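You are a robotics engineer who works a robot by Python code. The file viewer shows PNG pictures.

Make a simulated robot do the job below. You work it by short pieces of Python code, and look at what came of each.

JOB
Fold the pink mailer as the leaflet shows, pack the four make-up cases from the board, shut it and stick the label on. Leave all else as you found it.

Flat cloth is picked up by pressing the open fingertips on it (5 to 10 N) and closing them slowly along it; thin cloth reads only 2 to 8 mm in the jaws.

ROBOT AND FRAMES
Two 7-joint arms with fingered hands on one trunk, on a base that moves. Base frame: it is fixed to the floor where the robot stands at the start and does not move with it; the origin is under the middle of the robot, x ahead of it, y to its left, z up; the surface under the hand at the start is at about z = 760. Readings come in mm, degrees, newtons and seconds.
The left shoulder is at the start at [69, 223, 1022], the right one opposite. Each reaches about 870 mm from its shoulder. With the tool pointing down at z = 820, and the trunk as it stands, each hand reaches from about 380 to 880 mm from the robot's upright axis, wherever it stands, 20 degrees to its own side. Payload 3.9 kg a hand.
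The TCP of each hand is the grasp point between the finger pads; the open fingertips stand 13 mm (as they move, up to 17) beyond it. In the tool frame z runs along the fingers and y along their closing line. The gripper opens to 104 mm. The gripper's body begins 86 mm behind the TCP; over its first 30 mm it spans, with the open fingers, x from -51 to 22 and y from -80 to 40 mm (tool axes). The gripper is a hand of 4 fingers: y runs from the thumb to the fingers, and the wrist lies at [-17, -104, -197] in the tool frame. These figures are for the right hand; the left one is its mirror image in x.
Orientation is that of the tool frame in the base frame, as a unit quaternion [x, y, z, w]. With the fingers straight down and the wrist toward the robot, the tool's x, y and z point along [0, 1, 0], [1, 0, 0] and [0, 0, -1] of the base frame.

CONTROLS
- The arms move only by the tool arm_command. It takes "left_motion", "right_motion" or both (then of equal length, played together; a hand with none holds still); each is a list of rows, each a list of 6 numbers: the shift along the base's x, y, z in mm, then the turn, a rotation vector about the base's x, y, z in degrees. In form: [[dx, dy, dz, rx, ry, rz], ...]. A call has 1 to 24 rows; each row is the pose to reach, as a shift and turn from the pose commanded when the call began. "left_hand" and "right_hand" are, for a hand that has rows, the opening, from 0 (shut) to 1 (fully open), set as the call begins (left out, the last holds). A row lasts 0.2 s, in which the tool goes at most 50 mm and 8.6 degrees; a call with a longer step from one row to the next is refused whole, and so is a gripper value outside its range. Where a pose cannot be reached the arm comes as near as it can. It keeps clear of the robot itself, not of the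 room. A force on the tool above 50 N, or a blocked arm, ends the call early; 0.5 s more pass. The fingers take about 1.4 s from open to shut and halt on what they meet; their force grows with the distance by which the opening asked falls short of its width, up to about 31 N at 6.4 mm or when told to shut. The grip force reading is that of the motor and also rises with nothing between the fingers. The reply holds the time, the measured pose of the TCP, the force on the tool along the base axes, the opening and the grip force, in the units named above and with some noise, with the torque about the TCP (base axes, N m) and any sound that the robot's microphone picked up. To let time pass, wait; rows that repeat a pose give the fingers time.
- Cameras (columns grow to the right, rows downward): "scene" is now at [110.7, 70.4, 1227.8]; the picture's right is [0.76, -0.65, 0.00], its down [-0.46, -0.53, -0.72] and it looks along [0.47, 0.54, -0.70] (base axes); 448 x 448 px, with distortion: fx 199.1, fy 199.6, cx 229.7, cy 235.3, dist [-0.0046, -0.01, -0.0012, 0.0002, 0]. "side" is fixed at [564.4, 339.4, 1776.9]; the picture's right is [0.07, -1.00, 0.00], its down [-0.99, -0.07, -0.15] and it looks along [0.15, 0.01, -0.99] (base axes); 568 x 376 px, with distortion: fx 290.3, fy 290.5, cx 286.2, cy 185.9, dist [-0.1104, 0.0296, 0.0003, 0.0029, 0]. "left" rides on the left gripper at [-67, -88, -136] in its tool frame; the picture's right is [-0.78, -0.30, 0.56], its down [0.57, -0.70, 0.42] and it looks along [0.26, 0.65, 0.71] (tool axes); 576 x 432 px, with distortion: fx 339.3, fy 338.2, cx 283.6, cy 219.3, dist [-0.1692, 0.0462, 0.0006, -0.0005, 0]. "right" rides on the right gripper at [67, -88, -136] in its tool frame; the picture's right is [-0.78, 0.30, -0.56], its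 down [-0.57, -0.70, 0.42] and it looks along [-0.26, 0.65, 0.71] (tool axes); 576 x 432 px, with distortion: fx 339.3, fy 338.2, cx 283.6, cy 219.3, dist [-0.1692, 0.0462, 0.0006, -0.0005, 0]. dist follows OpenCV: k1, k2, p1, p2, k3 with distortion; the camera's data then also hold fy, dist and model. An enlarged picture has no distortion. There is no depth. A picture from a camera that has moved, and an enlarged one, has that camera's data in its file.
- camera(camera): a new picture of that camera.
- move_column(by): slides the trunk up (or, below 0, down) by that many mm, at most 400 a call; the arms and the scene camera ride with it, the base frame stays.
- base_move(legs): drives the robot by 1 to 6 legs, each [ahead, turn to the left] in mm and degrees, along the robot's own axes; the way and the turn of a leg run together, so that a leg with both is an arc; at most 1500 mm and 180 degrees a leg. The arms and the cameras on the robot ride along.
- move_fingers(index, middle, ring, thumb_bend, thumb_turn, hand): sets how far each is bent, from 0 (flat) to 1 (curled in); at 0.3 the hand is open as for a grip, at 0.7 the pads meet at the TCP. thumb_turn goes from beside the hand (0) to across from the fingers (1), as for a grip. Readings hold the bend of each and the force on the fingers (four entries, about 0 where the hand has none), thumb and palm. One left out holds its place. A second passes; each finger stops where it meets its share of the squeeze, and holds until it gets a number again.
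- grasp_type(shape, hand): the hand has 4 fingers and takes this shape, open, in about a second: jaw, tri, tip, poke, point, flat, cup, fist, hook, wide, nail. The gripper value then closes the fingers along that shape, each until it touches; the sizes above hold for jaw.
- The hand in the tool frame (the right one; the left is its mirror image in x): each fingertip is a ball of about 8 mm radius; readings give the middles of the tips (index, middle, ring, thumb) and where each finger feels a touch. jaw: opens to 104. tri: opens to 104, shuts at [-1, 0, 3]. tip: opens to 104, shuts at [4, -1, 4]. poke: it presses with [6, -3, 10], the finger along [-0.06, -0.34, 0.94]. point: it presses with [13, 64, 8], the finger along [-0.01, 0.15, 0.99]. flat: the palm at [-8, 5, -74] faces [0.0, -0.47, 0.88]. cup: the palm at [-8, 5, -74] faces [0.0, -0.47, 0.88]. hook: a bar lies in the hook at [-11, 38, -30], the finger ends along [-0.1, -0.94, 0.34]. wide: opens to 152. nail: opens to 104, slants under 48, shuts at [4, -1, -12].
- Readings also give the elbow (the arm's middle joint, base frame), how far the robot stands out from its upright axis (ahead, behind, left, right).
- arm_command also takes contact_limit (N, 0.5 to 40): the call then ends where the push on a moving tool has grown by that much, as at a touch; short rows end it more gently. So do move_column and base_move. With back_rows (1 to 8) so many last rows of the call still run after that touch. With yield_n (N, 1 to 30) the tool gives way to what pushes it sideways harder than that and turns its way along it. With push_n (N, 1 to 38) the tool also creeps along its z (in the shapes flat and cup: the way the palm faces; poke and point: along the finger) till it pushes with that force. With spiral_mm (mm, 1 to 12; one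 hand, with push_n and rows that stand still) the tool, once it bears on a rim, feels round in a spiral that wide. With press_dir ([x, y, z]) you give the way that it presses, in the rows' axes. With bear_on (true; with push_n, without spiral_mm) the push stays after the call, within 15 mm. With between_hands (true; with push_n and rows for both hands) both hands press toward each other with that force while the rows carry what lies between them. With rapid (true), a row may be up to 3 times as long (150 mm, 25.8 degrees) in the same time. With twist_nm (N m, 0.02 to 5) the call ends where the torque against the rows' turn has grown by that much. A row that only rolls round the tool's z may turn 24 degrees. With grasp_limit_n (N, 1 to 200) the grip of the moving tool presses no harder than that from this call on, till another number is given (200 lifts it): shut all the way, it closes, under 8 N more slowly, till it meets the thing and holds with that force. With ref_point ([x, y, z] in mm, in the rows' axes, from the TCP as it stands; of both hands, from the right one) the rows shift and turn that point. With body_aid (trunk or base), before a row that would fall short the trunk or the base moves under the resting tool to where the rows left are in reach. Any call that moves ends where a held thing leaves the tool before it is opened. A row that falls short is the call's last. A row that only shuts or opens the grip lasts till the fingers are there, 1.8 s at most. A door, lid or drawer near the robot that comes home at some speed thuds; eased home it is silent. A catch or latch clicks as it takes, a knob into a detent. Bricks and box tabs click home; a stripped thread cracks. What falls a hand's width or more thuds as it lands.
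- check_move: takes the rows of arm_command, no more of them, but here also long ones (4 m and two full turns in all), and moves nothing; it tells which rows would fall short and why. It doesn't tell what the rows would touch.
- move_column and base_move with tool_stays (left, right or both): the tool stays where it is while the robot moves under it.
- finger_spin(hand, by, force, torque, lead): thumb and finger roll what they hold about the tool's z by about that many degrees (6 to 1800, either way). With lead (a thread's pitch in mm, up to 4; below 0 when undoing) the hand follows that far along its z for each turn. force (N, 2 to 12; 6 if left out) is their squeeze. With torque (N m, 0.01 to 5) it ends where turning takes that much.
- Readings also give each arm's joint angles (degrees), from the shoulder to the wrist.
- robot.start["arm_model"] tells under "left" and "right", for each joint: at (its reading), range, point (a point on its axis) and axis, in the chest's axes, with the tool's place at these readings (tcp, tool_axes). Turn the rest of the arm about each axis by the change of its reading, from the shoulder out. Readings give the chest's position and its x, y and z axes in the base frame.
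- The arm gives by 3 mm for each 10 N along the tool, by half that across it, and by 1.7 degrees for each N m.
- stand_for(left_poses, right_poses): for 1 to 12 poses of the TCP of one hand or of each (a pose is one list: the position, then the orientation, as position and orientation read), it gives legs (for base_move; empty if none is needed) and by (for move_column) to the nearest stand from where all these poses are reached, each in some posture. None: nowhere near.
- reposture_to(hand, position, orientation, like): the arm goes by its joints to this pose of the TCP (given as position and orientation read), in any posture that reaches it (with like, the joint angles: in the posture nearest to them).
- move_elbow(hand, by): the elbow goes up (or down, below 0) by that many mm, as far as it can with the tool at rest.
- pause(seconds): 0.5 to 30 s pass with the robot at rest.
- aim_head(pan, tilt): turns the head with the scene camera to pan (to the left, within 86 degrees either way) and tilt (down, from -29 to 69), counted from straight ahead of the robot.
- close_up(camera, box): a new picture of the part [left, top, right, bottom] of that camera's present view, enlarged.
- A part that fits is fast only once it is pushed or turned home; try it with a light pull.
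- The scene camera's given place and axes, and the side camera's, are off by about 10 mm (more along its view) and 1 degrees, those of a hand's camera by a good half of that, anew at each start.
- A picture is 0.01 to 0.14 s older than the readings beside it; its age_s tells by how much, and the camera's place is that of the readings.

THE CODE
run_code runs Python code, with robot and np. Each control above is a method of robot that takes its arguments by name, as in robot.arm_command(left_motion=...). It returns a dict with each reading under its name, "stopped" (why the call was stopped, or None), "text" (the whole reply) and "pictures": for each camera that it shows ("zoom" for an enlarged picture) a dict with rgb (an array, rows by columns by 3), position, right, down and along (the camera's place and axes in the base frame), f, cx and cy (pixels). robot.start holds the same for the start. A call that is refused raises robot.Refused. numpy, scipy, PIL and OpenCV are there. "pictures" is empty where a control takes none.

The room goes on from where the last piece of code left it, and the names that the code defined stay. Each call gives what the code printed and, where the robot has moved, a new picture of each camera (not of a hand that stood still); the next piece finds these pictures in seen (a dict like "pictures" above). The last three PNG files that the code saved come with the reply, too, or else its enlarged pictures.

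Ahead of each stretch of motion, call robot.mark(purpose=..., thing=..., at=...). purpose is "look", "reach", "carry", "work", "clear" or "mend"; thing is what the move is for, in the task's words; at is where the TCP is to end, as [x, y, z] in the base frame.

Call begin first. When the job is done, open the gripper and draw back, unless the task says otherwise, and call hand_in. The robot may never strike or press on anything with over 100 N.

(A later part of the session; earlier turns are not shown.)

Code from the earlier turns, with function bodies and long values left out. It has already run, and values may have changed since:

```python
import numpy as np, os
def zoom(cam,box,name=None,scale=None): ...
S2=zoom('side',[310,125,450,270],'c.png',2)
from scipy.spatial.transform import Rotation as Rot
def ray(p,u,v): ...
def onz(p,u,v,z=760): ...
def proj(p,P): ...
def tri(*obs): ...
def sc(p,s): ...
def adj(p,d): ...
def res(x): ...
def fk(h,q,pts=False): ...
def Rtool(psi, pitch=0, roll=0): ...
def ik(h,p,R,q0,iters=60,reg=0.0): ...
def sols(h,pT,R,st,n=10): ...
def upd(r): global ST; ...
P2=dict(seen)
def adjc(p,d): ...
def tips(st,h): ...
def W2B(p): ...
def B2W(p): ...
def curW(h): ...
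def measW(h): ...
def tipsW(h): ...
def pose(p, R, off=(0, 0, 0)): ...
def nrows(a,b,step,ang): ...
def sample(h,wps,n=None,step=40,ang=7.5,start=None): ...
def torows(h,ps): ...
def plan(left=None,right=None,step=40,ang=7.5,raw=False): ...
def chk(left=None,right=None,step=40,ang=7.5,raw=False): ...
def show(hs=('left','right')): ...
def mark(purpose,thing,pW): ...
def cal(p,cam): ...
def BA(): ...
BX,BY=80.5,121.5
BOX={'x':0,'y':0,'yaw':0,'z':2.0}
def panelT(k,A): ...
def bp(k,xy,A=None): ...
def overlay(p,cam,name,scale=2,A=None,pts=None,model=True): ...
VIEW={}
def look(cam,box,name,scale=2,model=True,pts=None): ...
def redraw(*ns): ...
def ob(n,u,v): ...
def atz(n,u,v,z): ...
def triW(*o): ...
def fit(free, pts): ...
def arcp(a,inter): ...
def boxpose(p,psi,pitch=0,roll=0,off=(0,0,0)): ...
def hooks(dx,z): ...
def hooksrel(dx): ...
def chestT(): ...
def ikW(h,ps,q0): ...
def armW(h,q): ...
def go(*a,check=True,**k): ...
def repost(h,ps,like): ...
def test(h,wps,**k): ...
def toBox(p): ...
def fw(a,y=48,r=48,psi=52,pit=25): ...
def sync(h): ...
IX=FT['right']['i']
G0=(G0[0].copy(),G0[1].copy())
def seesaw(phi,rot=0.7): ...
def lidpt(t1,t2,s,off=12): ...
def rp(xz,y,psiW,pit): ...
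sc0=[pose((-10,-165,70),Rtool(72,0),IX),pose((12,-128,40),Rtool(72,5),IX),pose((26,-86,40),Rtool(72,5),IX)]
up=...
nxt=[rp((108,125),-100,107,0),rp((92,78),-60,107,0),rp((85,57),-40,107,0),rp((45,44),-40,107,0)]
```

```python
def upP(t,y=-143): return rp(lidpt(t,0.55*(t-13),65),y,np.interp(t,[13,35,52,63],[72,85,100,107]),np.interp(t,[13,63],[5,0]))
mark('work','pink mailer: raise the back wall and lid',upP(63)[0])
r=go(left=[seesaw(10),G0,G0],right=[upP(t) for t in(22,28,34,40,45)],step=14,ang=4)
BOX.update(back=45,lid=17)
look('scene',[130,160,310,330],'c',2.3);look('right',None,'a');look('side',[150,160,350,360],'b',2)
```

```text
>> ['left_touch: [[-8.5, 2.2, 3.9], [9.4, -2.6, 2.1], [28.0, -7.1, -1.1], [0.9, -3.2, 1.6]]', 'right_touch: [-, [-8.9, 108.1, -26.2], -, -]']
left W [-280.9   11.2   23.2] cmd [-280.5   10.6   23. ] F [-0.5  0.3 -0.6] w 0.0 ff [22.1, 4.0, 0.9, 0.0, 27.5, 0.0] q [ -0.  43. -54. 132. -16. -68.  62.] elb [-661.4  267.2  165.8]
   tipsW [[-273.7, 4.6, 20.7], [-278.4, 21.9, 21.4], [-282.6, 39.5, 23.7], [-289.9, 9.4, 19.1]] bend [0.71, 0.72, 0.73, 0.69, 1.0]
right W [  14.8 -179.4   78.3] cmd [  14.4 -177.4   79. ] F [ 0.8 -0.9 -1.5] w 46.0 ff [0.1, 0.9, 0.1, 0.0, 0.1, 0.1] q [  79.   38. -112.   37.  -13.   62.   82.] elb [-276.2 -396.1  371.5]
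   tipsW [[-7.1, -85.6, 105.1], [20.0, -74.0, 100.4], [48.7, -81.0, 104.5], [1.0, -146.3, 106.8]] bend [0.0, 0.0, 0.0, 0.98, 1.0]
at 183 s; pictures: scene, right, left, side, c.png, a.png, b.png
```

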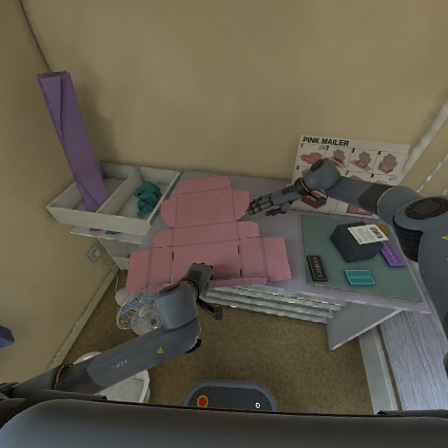

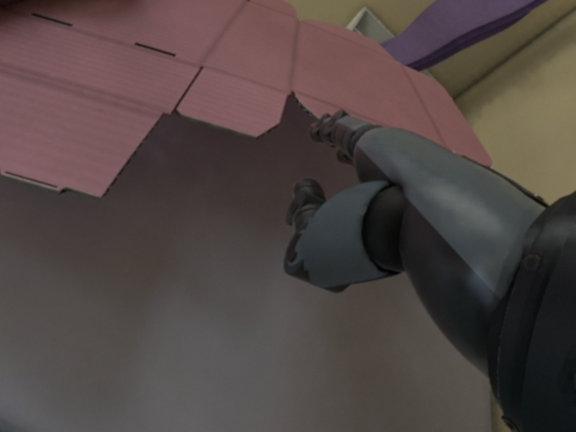

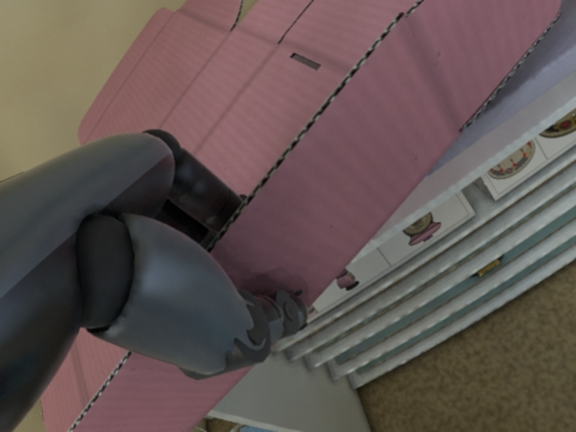

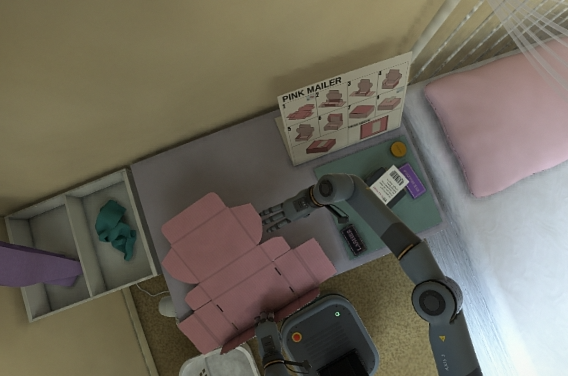

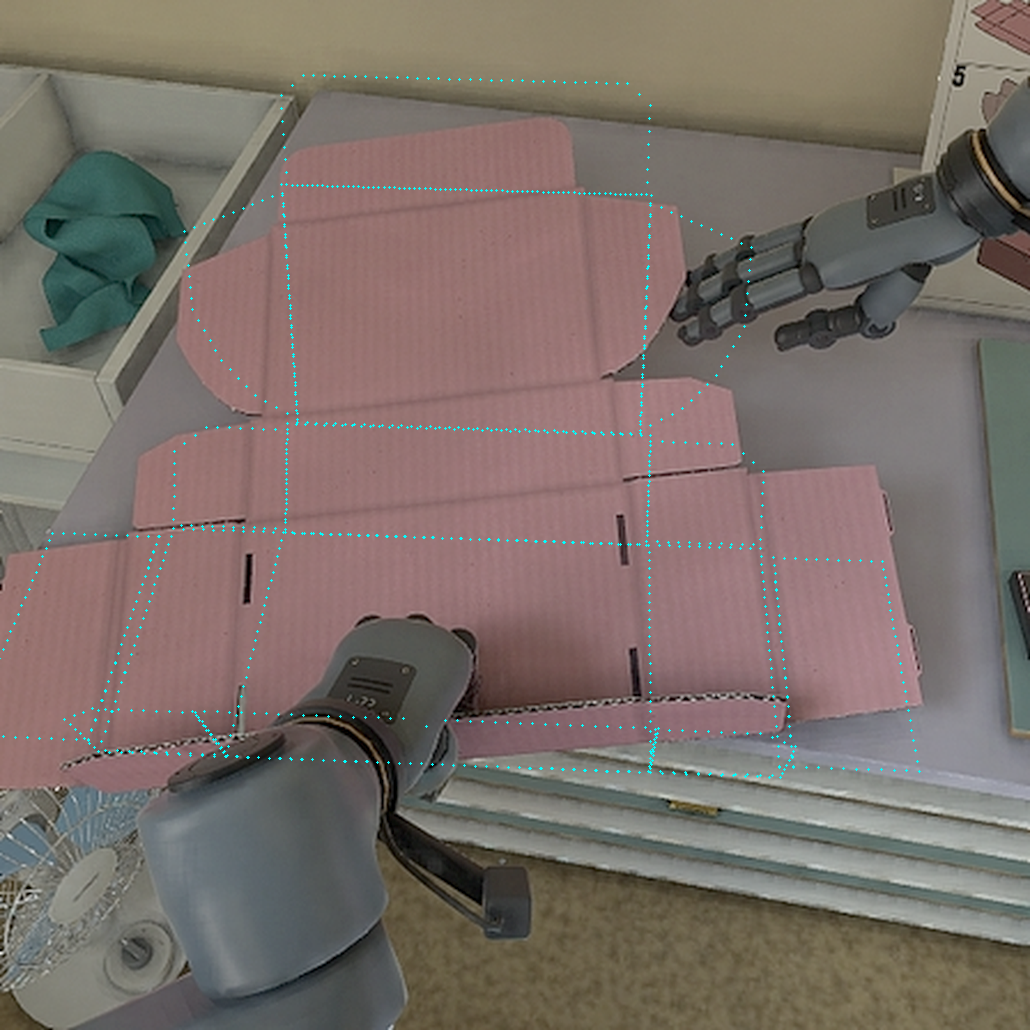

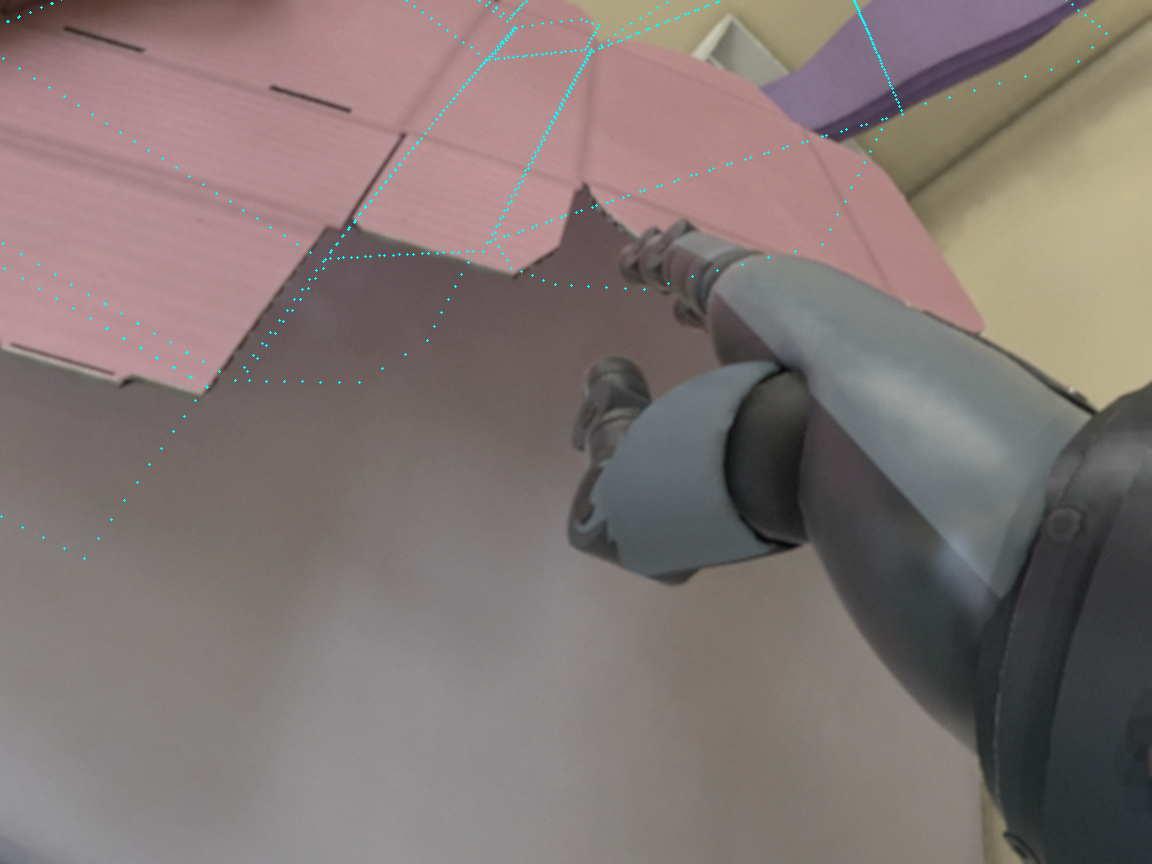

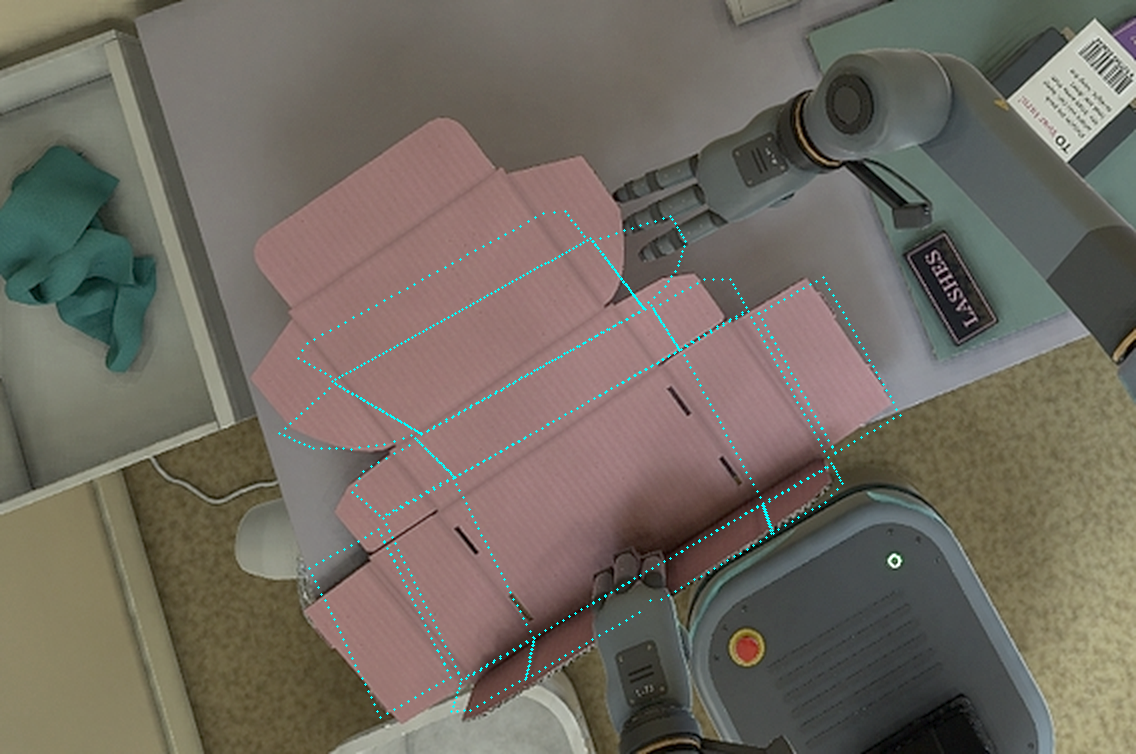

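```python
S20=seesaw(20);Rz=lambda a:Rot.from_euler('z',a,degrees=True).as_matrix()
mark('mend','pink mailer: turn the lid over the right hand',S20[0])
r=go(left=[seesaw(10),S20],right=[pose((0,-88,70),Rtool(85,5),IX),pose((0,-120,42),Rtool(80,8),IX)],step=14,ang=4,quiet=True)
r=go(left=[(S20[0],Rz(-22)@S20[1])],right=[pose((-5,-185,42),Rtool(75,10),IX)],step=10,ang=2.5)
look('scene',[130,160,330,340],'c',2.3,model=False);look('right',None,'a',model=False);look('side',[150,160,350,360],'b',2,model=False)
```

```text
>> ['left_touch: [[-7.8, 2.8, 3.8], [10.0, -1.4, 1.3], [27.5, -5.5, -2.2], [-0.1, -2.8, 1.8]]']
>> ['left_touch: [[-7.5, 2.1, 4.2], [9.9, -2.8, 3.3], [28.4, -7.1, -2.4], [1.8, -3.8, 1.9]]']
left W [-286.1   10.1    6.3] cmd [-285.8   10.6    5. ] F [-1.3  1.   2.5] w 0.0 ff [22.4, 4.0, 3.0, 0.0, 29.8, 0.0] q [ -5.  59. -53. 125. -33. -29.  73.] elb [-690.8  315.7  221. ]
   tipsW [[-281.5, 1.2, 5.6], [-278.5, 19.0, 4.8], [-277.6, 38.0, 7.4], [-293.2, 11.8, 1.5]] bend [0.7, 0.71, 0.73, 0.69, 1.0]
right W [ -13.8 -277.3    1.4] cmd [ -12.3 -275.6    1.7] F [-0.4  0.4 -0.5] w 46.0 ff [0.0, 0.1, 0.1, 0.1, 0.1, 0.0] q [  63.   57. -100.   57.   -8.   43.   76.] elb [-322.1 -500.   338.8]
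   tipsW [[-6.1, -186.0, 41.6], [23.0, -182.2, 38.1], [48.4, -199.3, 41.0], [-17.4, -245.8, 34.5]] bend [0.0, 0.0, 0.0, 0.98, 1.0]
at 188 s; pictures: scene, right, left, side, c.png, a.png, b.png
```

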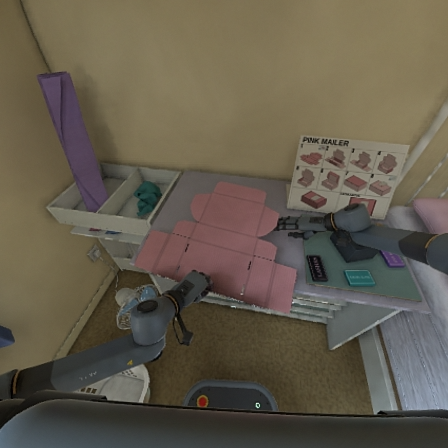

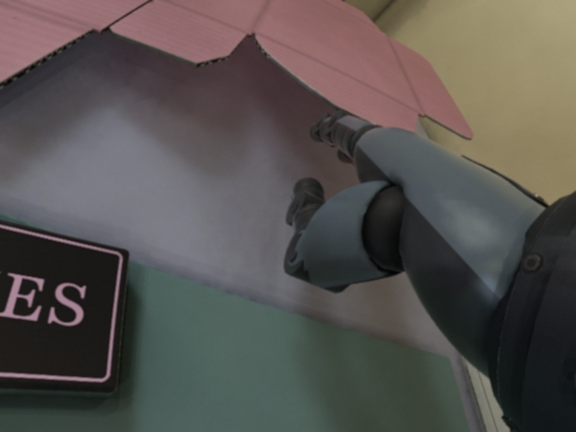

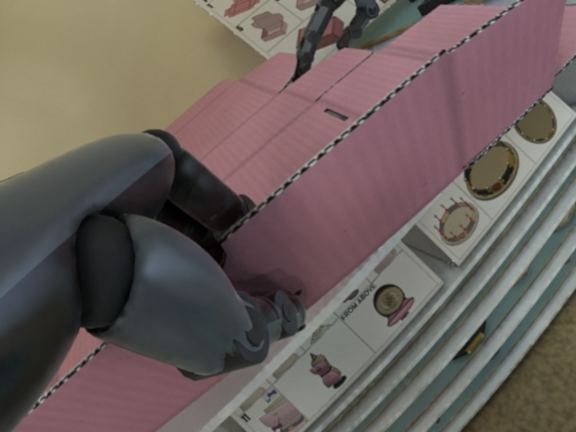

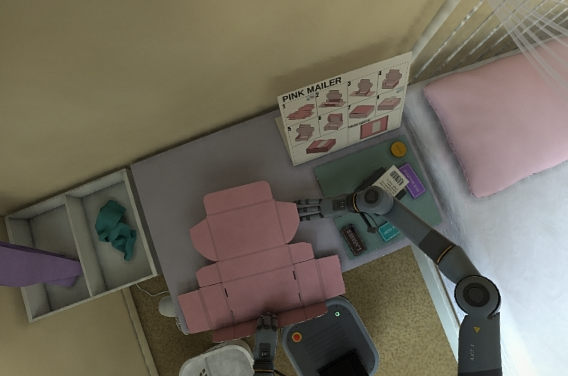

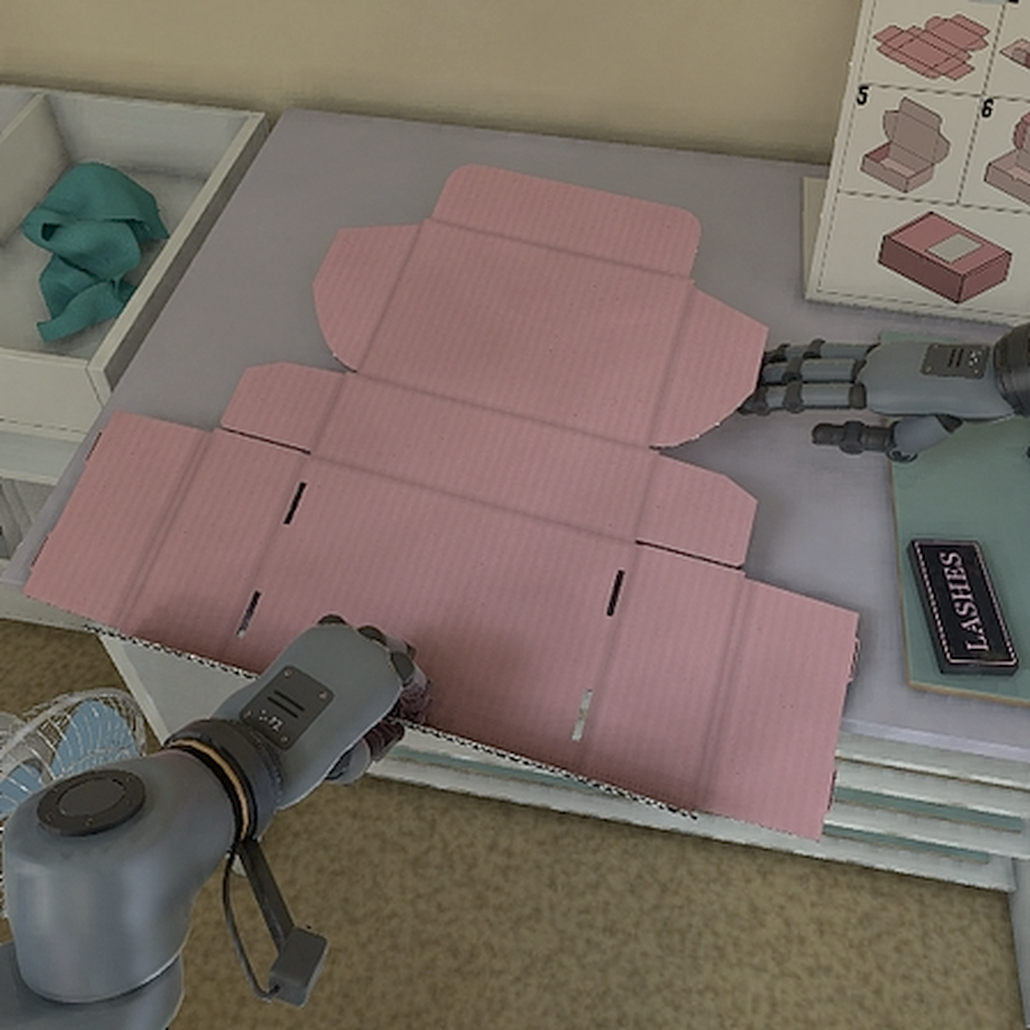

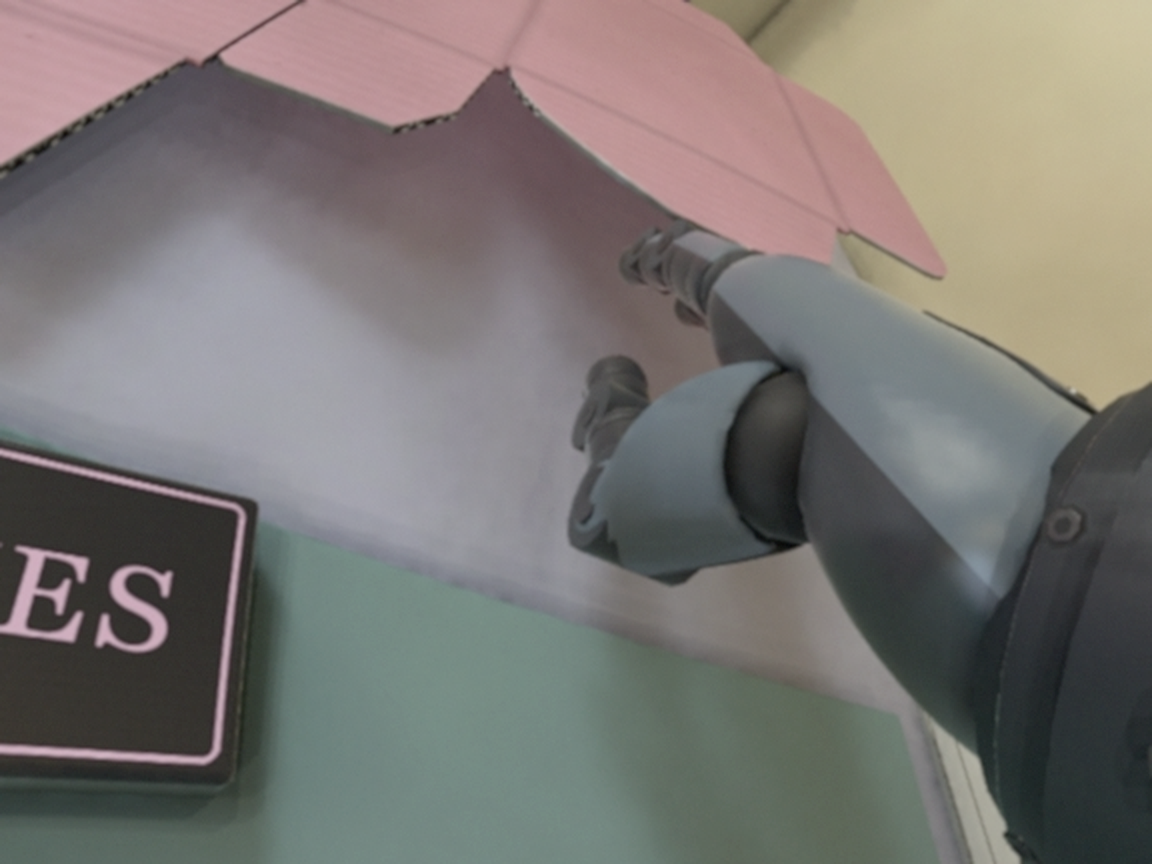

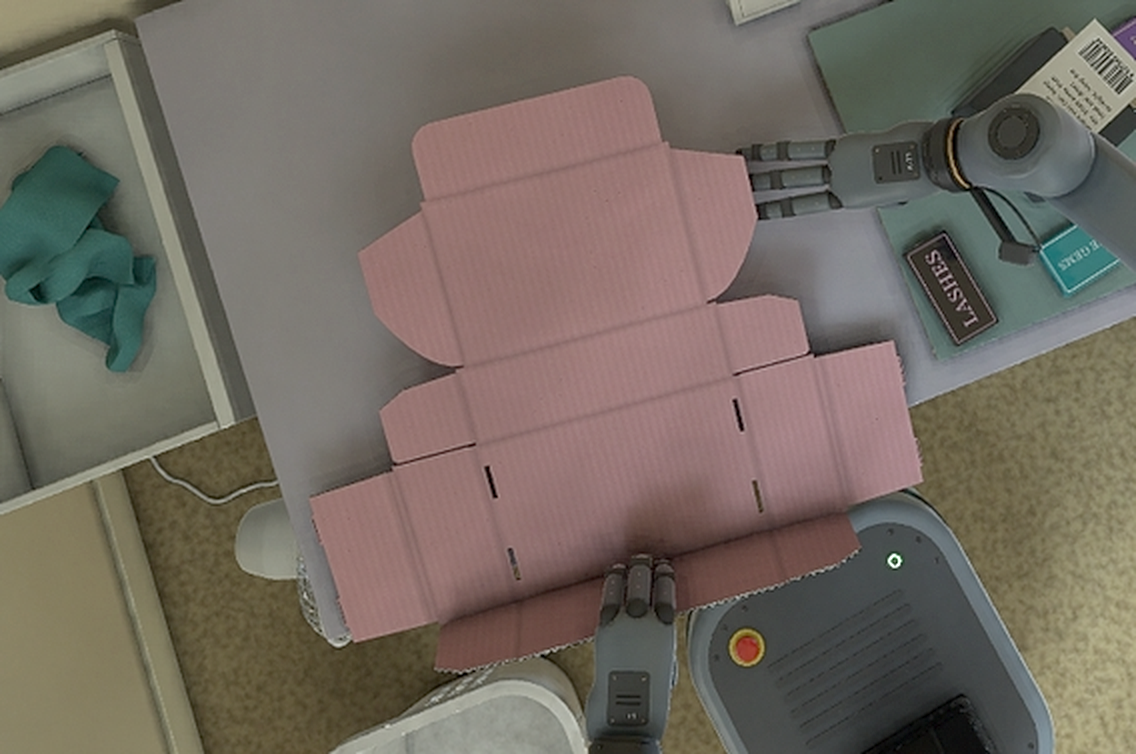

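```python
TT={}
for k,o in {'BR':[('c',636,542),('b',733,374)],'lhR':[('c',650,448),('b',708,301),('a',508,68)],'ltR':[('c',691,281),('b',663,143),('a',843,231)],'flapR':[('c',768,328),('b',743,155)],'flapR2':[('c',757,388),('b',757,210)],'earBR':[('c',757,499),('b',797,298),('a',395,129)],'wingRB':[('c',857,613),('b',895,341)],'wingRF':[('c',820,840),('b',922,484)],'lhL':[('c',357,371),('b',463,366)],'BL':[('c',311,452),('b',474,445)]}.items():
    TT[k]=triW(*o);print(k,*TT[k])
d=TT['BL'][0]-TT['BR'][0];print('yaw',np.degrees(np.arctan2(-d[0],d[1])))
# dispenser and label from the start pictures
VIEW['S2']=(S2,'side',2);VIEW['R0']=(robot.start['pictures']['right'],'right',1);VIEW['C2']=(P2['scene'],'scene',1)
print('label corner A',triW(('S2',503,323),('R0',229,198)))
print('dispenser top corner',triW(('S2',424,342),('R0',172,214)))
```

```text
BR [-138.3 -118.4   29.4] [0.5 0.5]
lhR [ -67.  -118.6   47.4] [0.1 0.1 0.1]
ltR [  80.7 -129.1   82.3] [1.5 1.  0.8]
flapR [  46.6 -192.8   75.8] [0. 0.]
flapR2 [  -4.2 -189.1   60.9] [0.4 0.4]
earBR [ -93.1 -197.1   40.7] [0.3 0.6 0.8]
wingRB [-161.7 -269.7   24. ] [1.1 1.1]
wingRF [-301.3 -253.3  -14.9] [0.8 0.8]
lhL [-46.1 106.9  59. ] [0.5 0.5]
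BL [-116.2  122.4   42. ] [1.1 1.1]
yaw -5.258081849306243
label corner A (array([  12.6, -434.4,   86.8]), array([0.4, 0.4]))
dispenser top corner (array([  20.5, -401.3,   16.9]), array([0., 0.]))
at 188 s; pictures: none, as the robot has not moved
```

```python
G1=(G0[0],Rz(-22)@G0[1])
mark('reach','pink mailer: lid and back wall',pose((-15,-112,45),Rtool(80,18),IX)[0])
r=go(right=[pose((-12,-150,36),Rtool(78,13),IX),pose((-16,-112,44),Rtool(80,18),IX)],step=12)
r=go(left=[G1],step=5,ang=3)
look('scene',[130,160,330,340],'c',2.3,model=False);look('side',[150,160,350,360],'b',2,model=False)
```

```text
>> ['left_touch: [[-8.4, 1.9, 3.9], [10.3, -2.8, 3.5], [28.2, -7.0, -2.2], [0.8, -3.9, 2.4]]', 'right_touch: [[14.2, 42.4, -79.8], -, -, -]']
right W [ -11.4 -194.6   -9.4] cmd [ -14.2 -196.5   -8.4] F [-0.4  0.6  0.1] w 46.0 ff [0.6, 0.0, 0.0, 0.1, 0.0, 0.1] q [ 60.  46. -97.  51.  -2.  45.  67.] elb [-312.7 -462.6  307.2]
   tipsW [[-13.0, -109.5, 43.3], [15.7, -102.8, 41.6], [42.4, -118.0, 43.2], [-18.8, -168.4, 27.5]] bend [0.0, 0.0, 0.0, 0.98, 1.0]
>> ['left_touch: [[-7.5, 2.5, 3.7], [9.6, -3.6, 3.1], [28.1, -6.5, -1.8], [1.1, -3.9, 2.3]]', 'right_touch: [[12.3, 34.7, -85.1], -, -, -]']
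left W [-280.    11.5   24.3] cmd [-280.5   10.6   23. ] F [0.4 0.6 0.4] w 0.0 ff [23.4, 1.9, 2.2, 0.0, 27.7, 0.0] q [ 15.  66. -64. 134.  -3. -46.  63.] elb [-617.3  343.   256.8]
   tipsW [[-275.7, 2.7, 21.8], [-273.2, 19.9, 20.7], [-272.1, 39.8, 26.1], [-287.8, 14.3, 20.0]] bend [0.71, 0.71, 0.73, 0.69, 1.0]
at 192 s; pictures: scene, right, left, side, c.png, b.png
```

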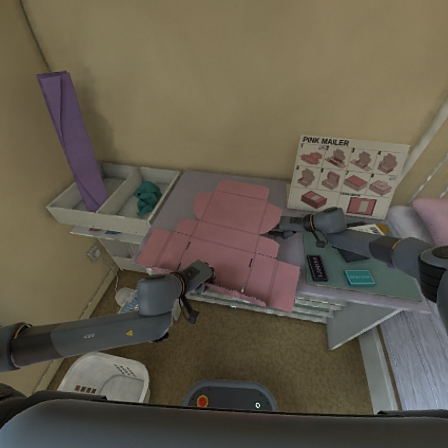

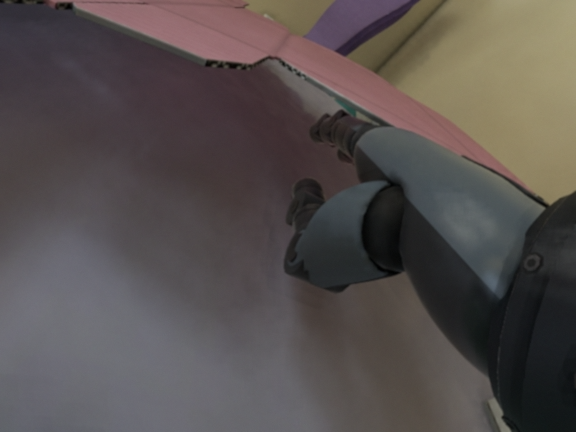

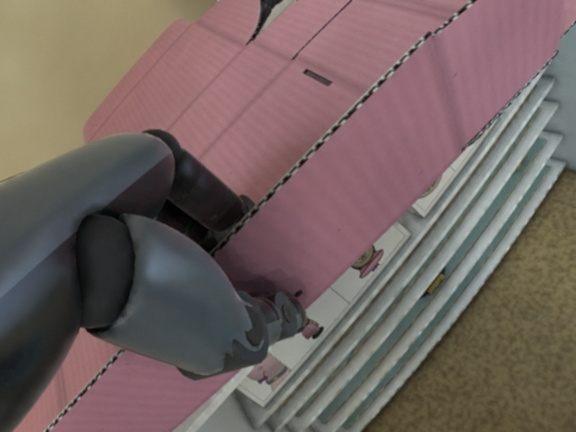

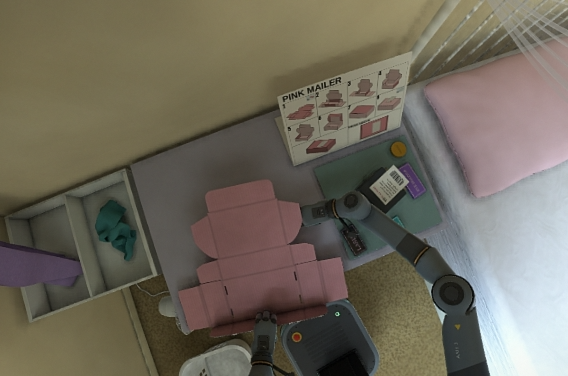

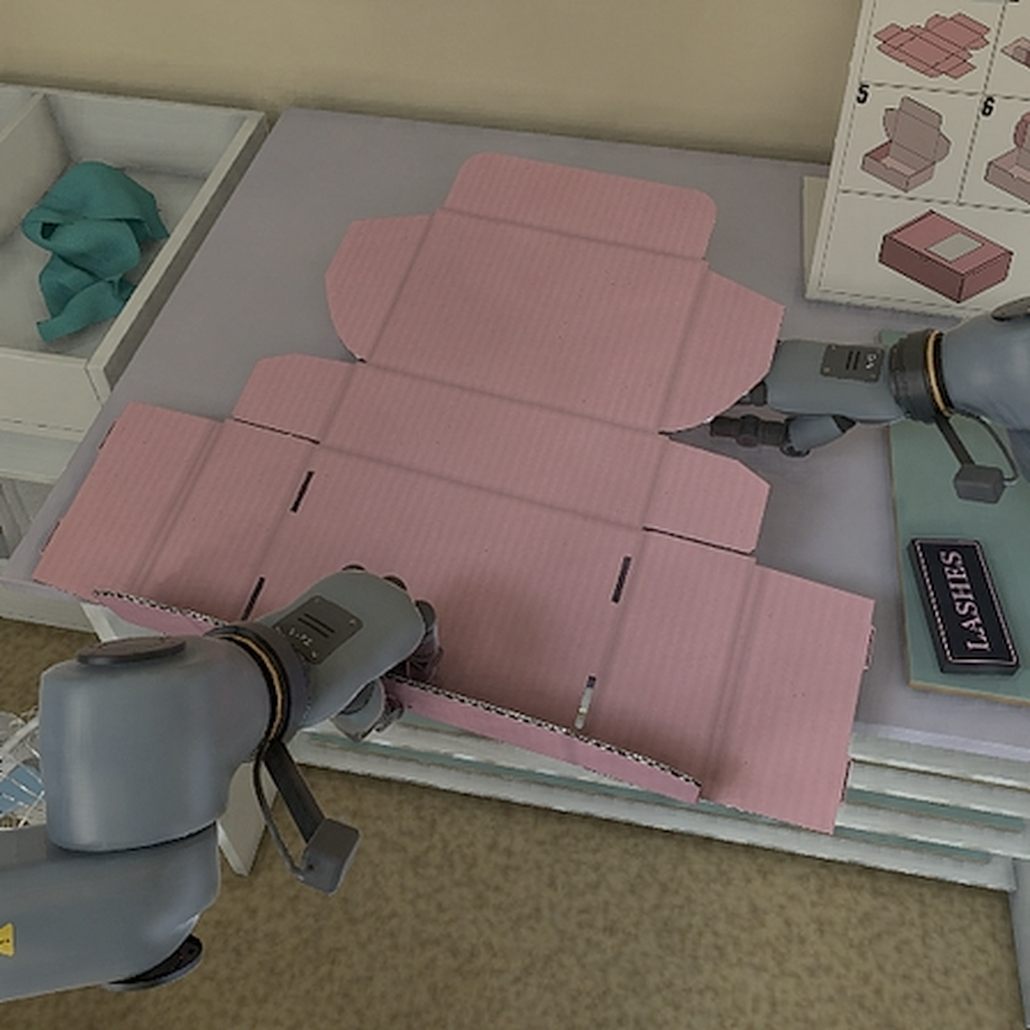

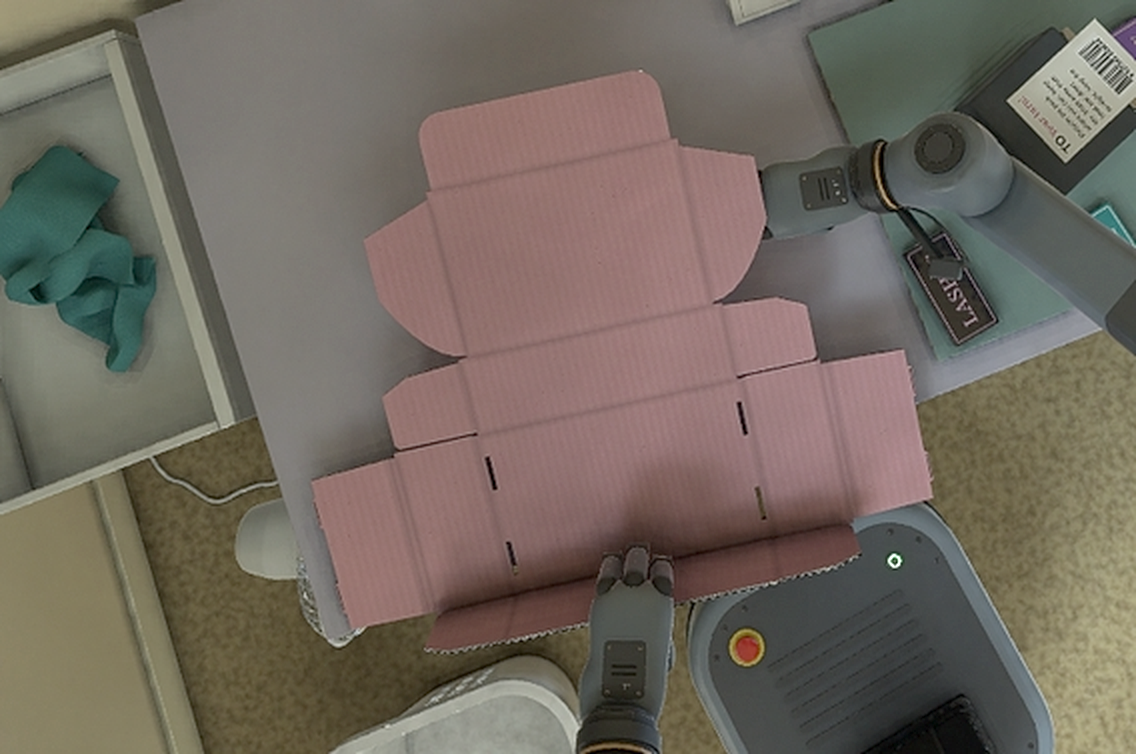

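```python
BOX.update(x=-201,y=0,yaw=-7.5)
MD=np.array([11.3,45,6.0])
pl,Rl=curW('left')
mark('reach','pink mailer: hold the base',boxpose((-5,0,11),0,8,0,MD)[0])
rows=[(pl,Rl),(pl+[0,0,3],Rl),(pl+[1,0,8],Rl)]+sample('left',[boxpose((-25,2,34),-5,8,0,MD),boxpose((-6,0,26),0,8,0,MD)],n=5,start=(pl+[1,0,8],Rl))
r=go(left=rows,raw=True,left_hand=0.72)
print(r['left_fingertips']);MD=np.array(r['left_fingertips'][1])
r=go(left=[boxpose((-5,0,12),0,8,0,MD)],step=5)
look('scene',[130,160,330,340],'c',2.3,model=False);look('side',[150,160,350,360],'b',2,model=False)
```

```text
>> ['right_touch: [-, [-9.1, 71.2, -64.6], -, -]']
left W [-253.9   -4.1   26.4] cmd [-253.4   -4.5   25.7] F [0.2 0.6 0.5] w 74.6 ff [0.0, 0.1, 0.0, 0.0, 0.0, 0.0] q [ 19.  54. -65. 130.  -3. -64.  69.] elb [-583.1  310.2  221.7]
   tipsW [[-210.3, -21.3, 28.6], [-207.3, 0.5, 28.7], [-205.4, 22.2, 31.3], [-299.0, 2.2, 17.9]] bend [0.41, 0.41, 0.42, 0.41, 0.99]
[[-11.2, 45.5, 3.9], [10.8, 45.5, 3.7], [32.6, 44.8, 0.8], [0.2, -46.2, 2.4]]
>> ['left_touch: [-, [15.7, 45.3, 12.1], -, -]', 'right_touch: [[15.8, 83.8, -50.1], [-9.2, 72.9, -62.1], -, -]']
left W [-251.9   -5.4   15.6] cmd [-252.5   -4.1    9.3] F [-1.1  0.4  9.5] w 74.3 ff [0.1, 8.8, 0.0, 0.0, 0.2, 0.0] q [ 18.  53. -65. 128.  -6. -62.  70.] elb [-587.9  309.5  214.3]
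   tipsW [[-208.3, -22.7, 18.6], [-206.8, -0.1, 19.4], [-203.5, 20.9, 21.6], [-296.8, 0.9, 6.3]] bend [0.41, 0.42, 0.42, 0.41, 0.99]
at 196 s; pictures: scene, left, side, c.png, b.png
```

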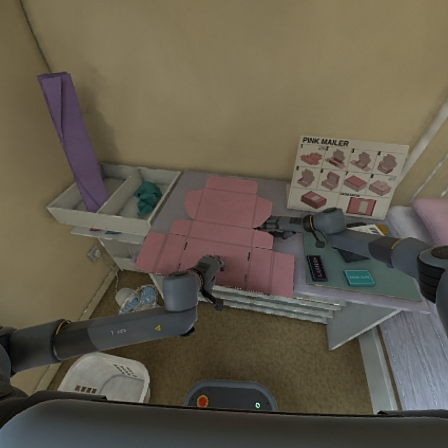

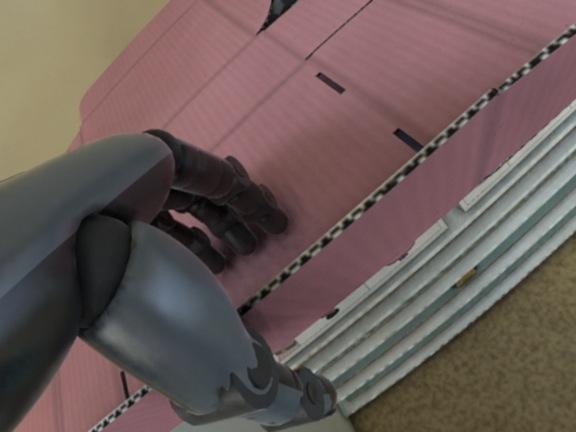

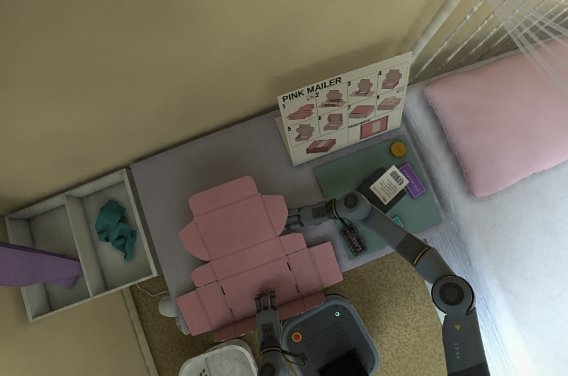

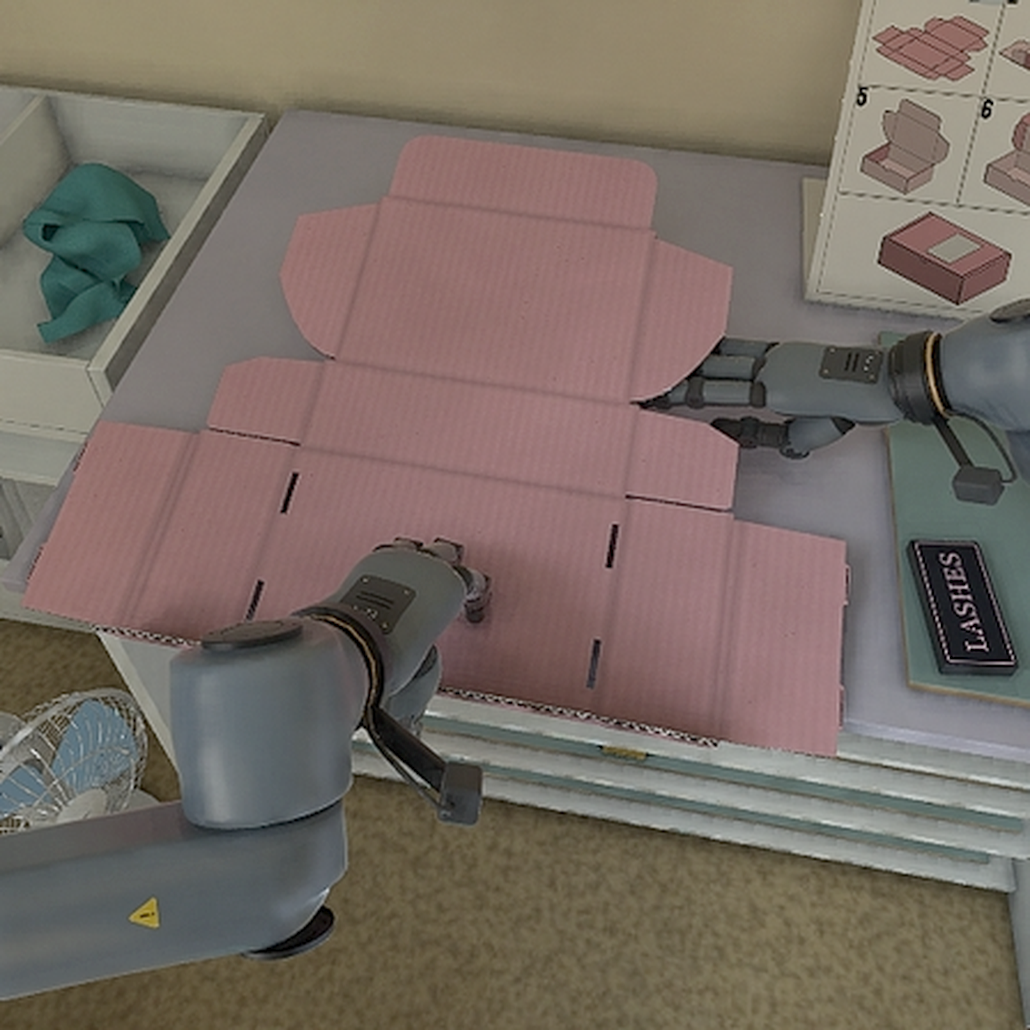

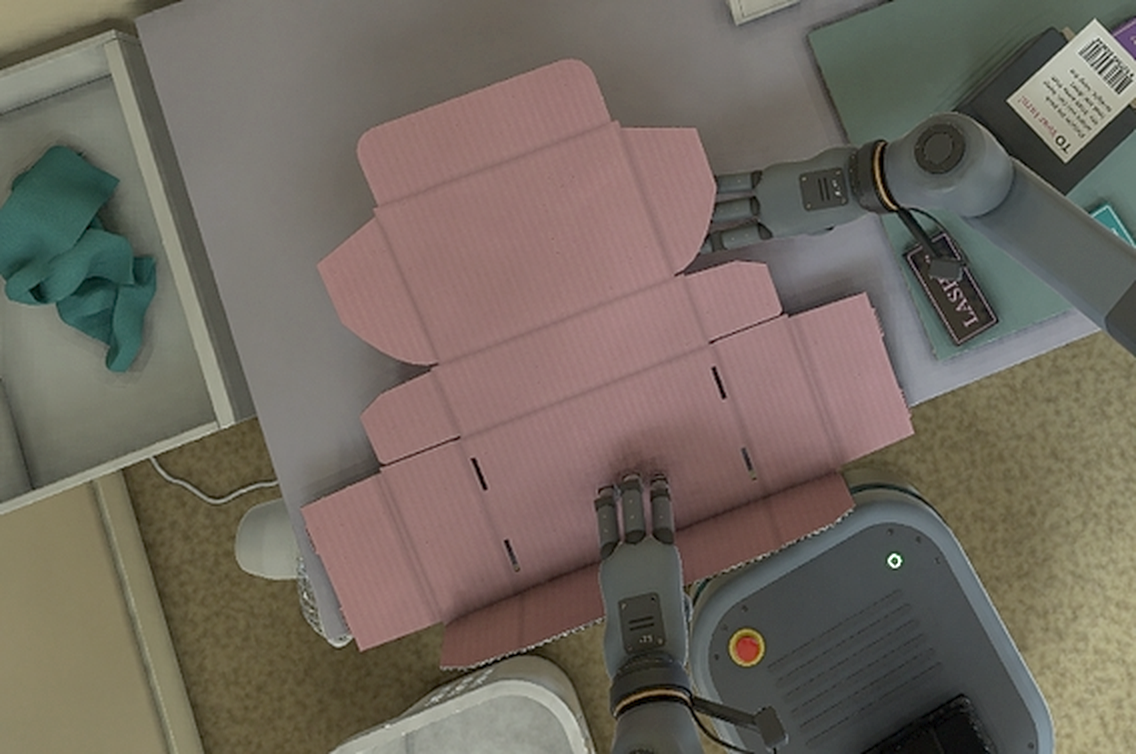

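```python
sync('left');pl,Rl=curW('left')
mark('work','pink mailer: press the base flat',pl+[0,0,-8])
r=go(left=[(pl,Rl)]*6,raw=True,push_n=26,bear_on=True)
show(['right'])
look('scene',[130,160,330,340],'c',2.3,model=False);look('side',[150,160,350,360],'b',2,model=False)
```

```text
>> ['left_mean force: [-5.43, 0.38, 20.35]', 'left_still pressing with: 26', 'left_touch: [-, [14.3, 43.0, 12.3], -, -]', 'right_mean force: [0.74, -0.23, -3.43]', 'right_touch: [[16.1, 82.2, -47.5], -, -, -]']
left W [-248.8   -7.    11.3] cmd [-248.8   -7.    11.3] F [-6.8  3.6 25.1] w 73.7 ff [0.1, 26.1, 0.0, 0.1, 0.0, 0.0] q [ 17.  52. -66. 126.  -9. -60.  71.] elb [-591.5  304.1  207.9]
   tipsW [[-205.2, -24.1, 15.8], [-204.2, -1.4, 16.2], [-200.7, 19.5, 19.0], [-293.3, -0.8, 0.4]] bend [0.41, 0.43, 0.42, 0.41, 0.99]
right W [ -13.5 -194.7   -8.7] cmd [ -14.2 -196.5   -8.4] F [ 1.2 -0.7 -4. ] w 44.2 ff [4.3, 0.1, 0.0, 0.0, 0.0, 0.1] q [ 60.  46. -97.  51.  -2.  44.  68.] elb [-315.7 -465.4  309.1]
   tipsW [[-15.0, -111.1, 39.1], [13.5, -102.5, 42.1], [40.2, -117.8, 43.5], [-21.0, -168.3, 28.0]] bend [0.03, 0.0, 0.0, 0.98, 1.0]
at 198 s; pictures: scene, left, side, c.png, b.png
```

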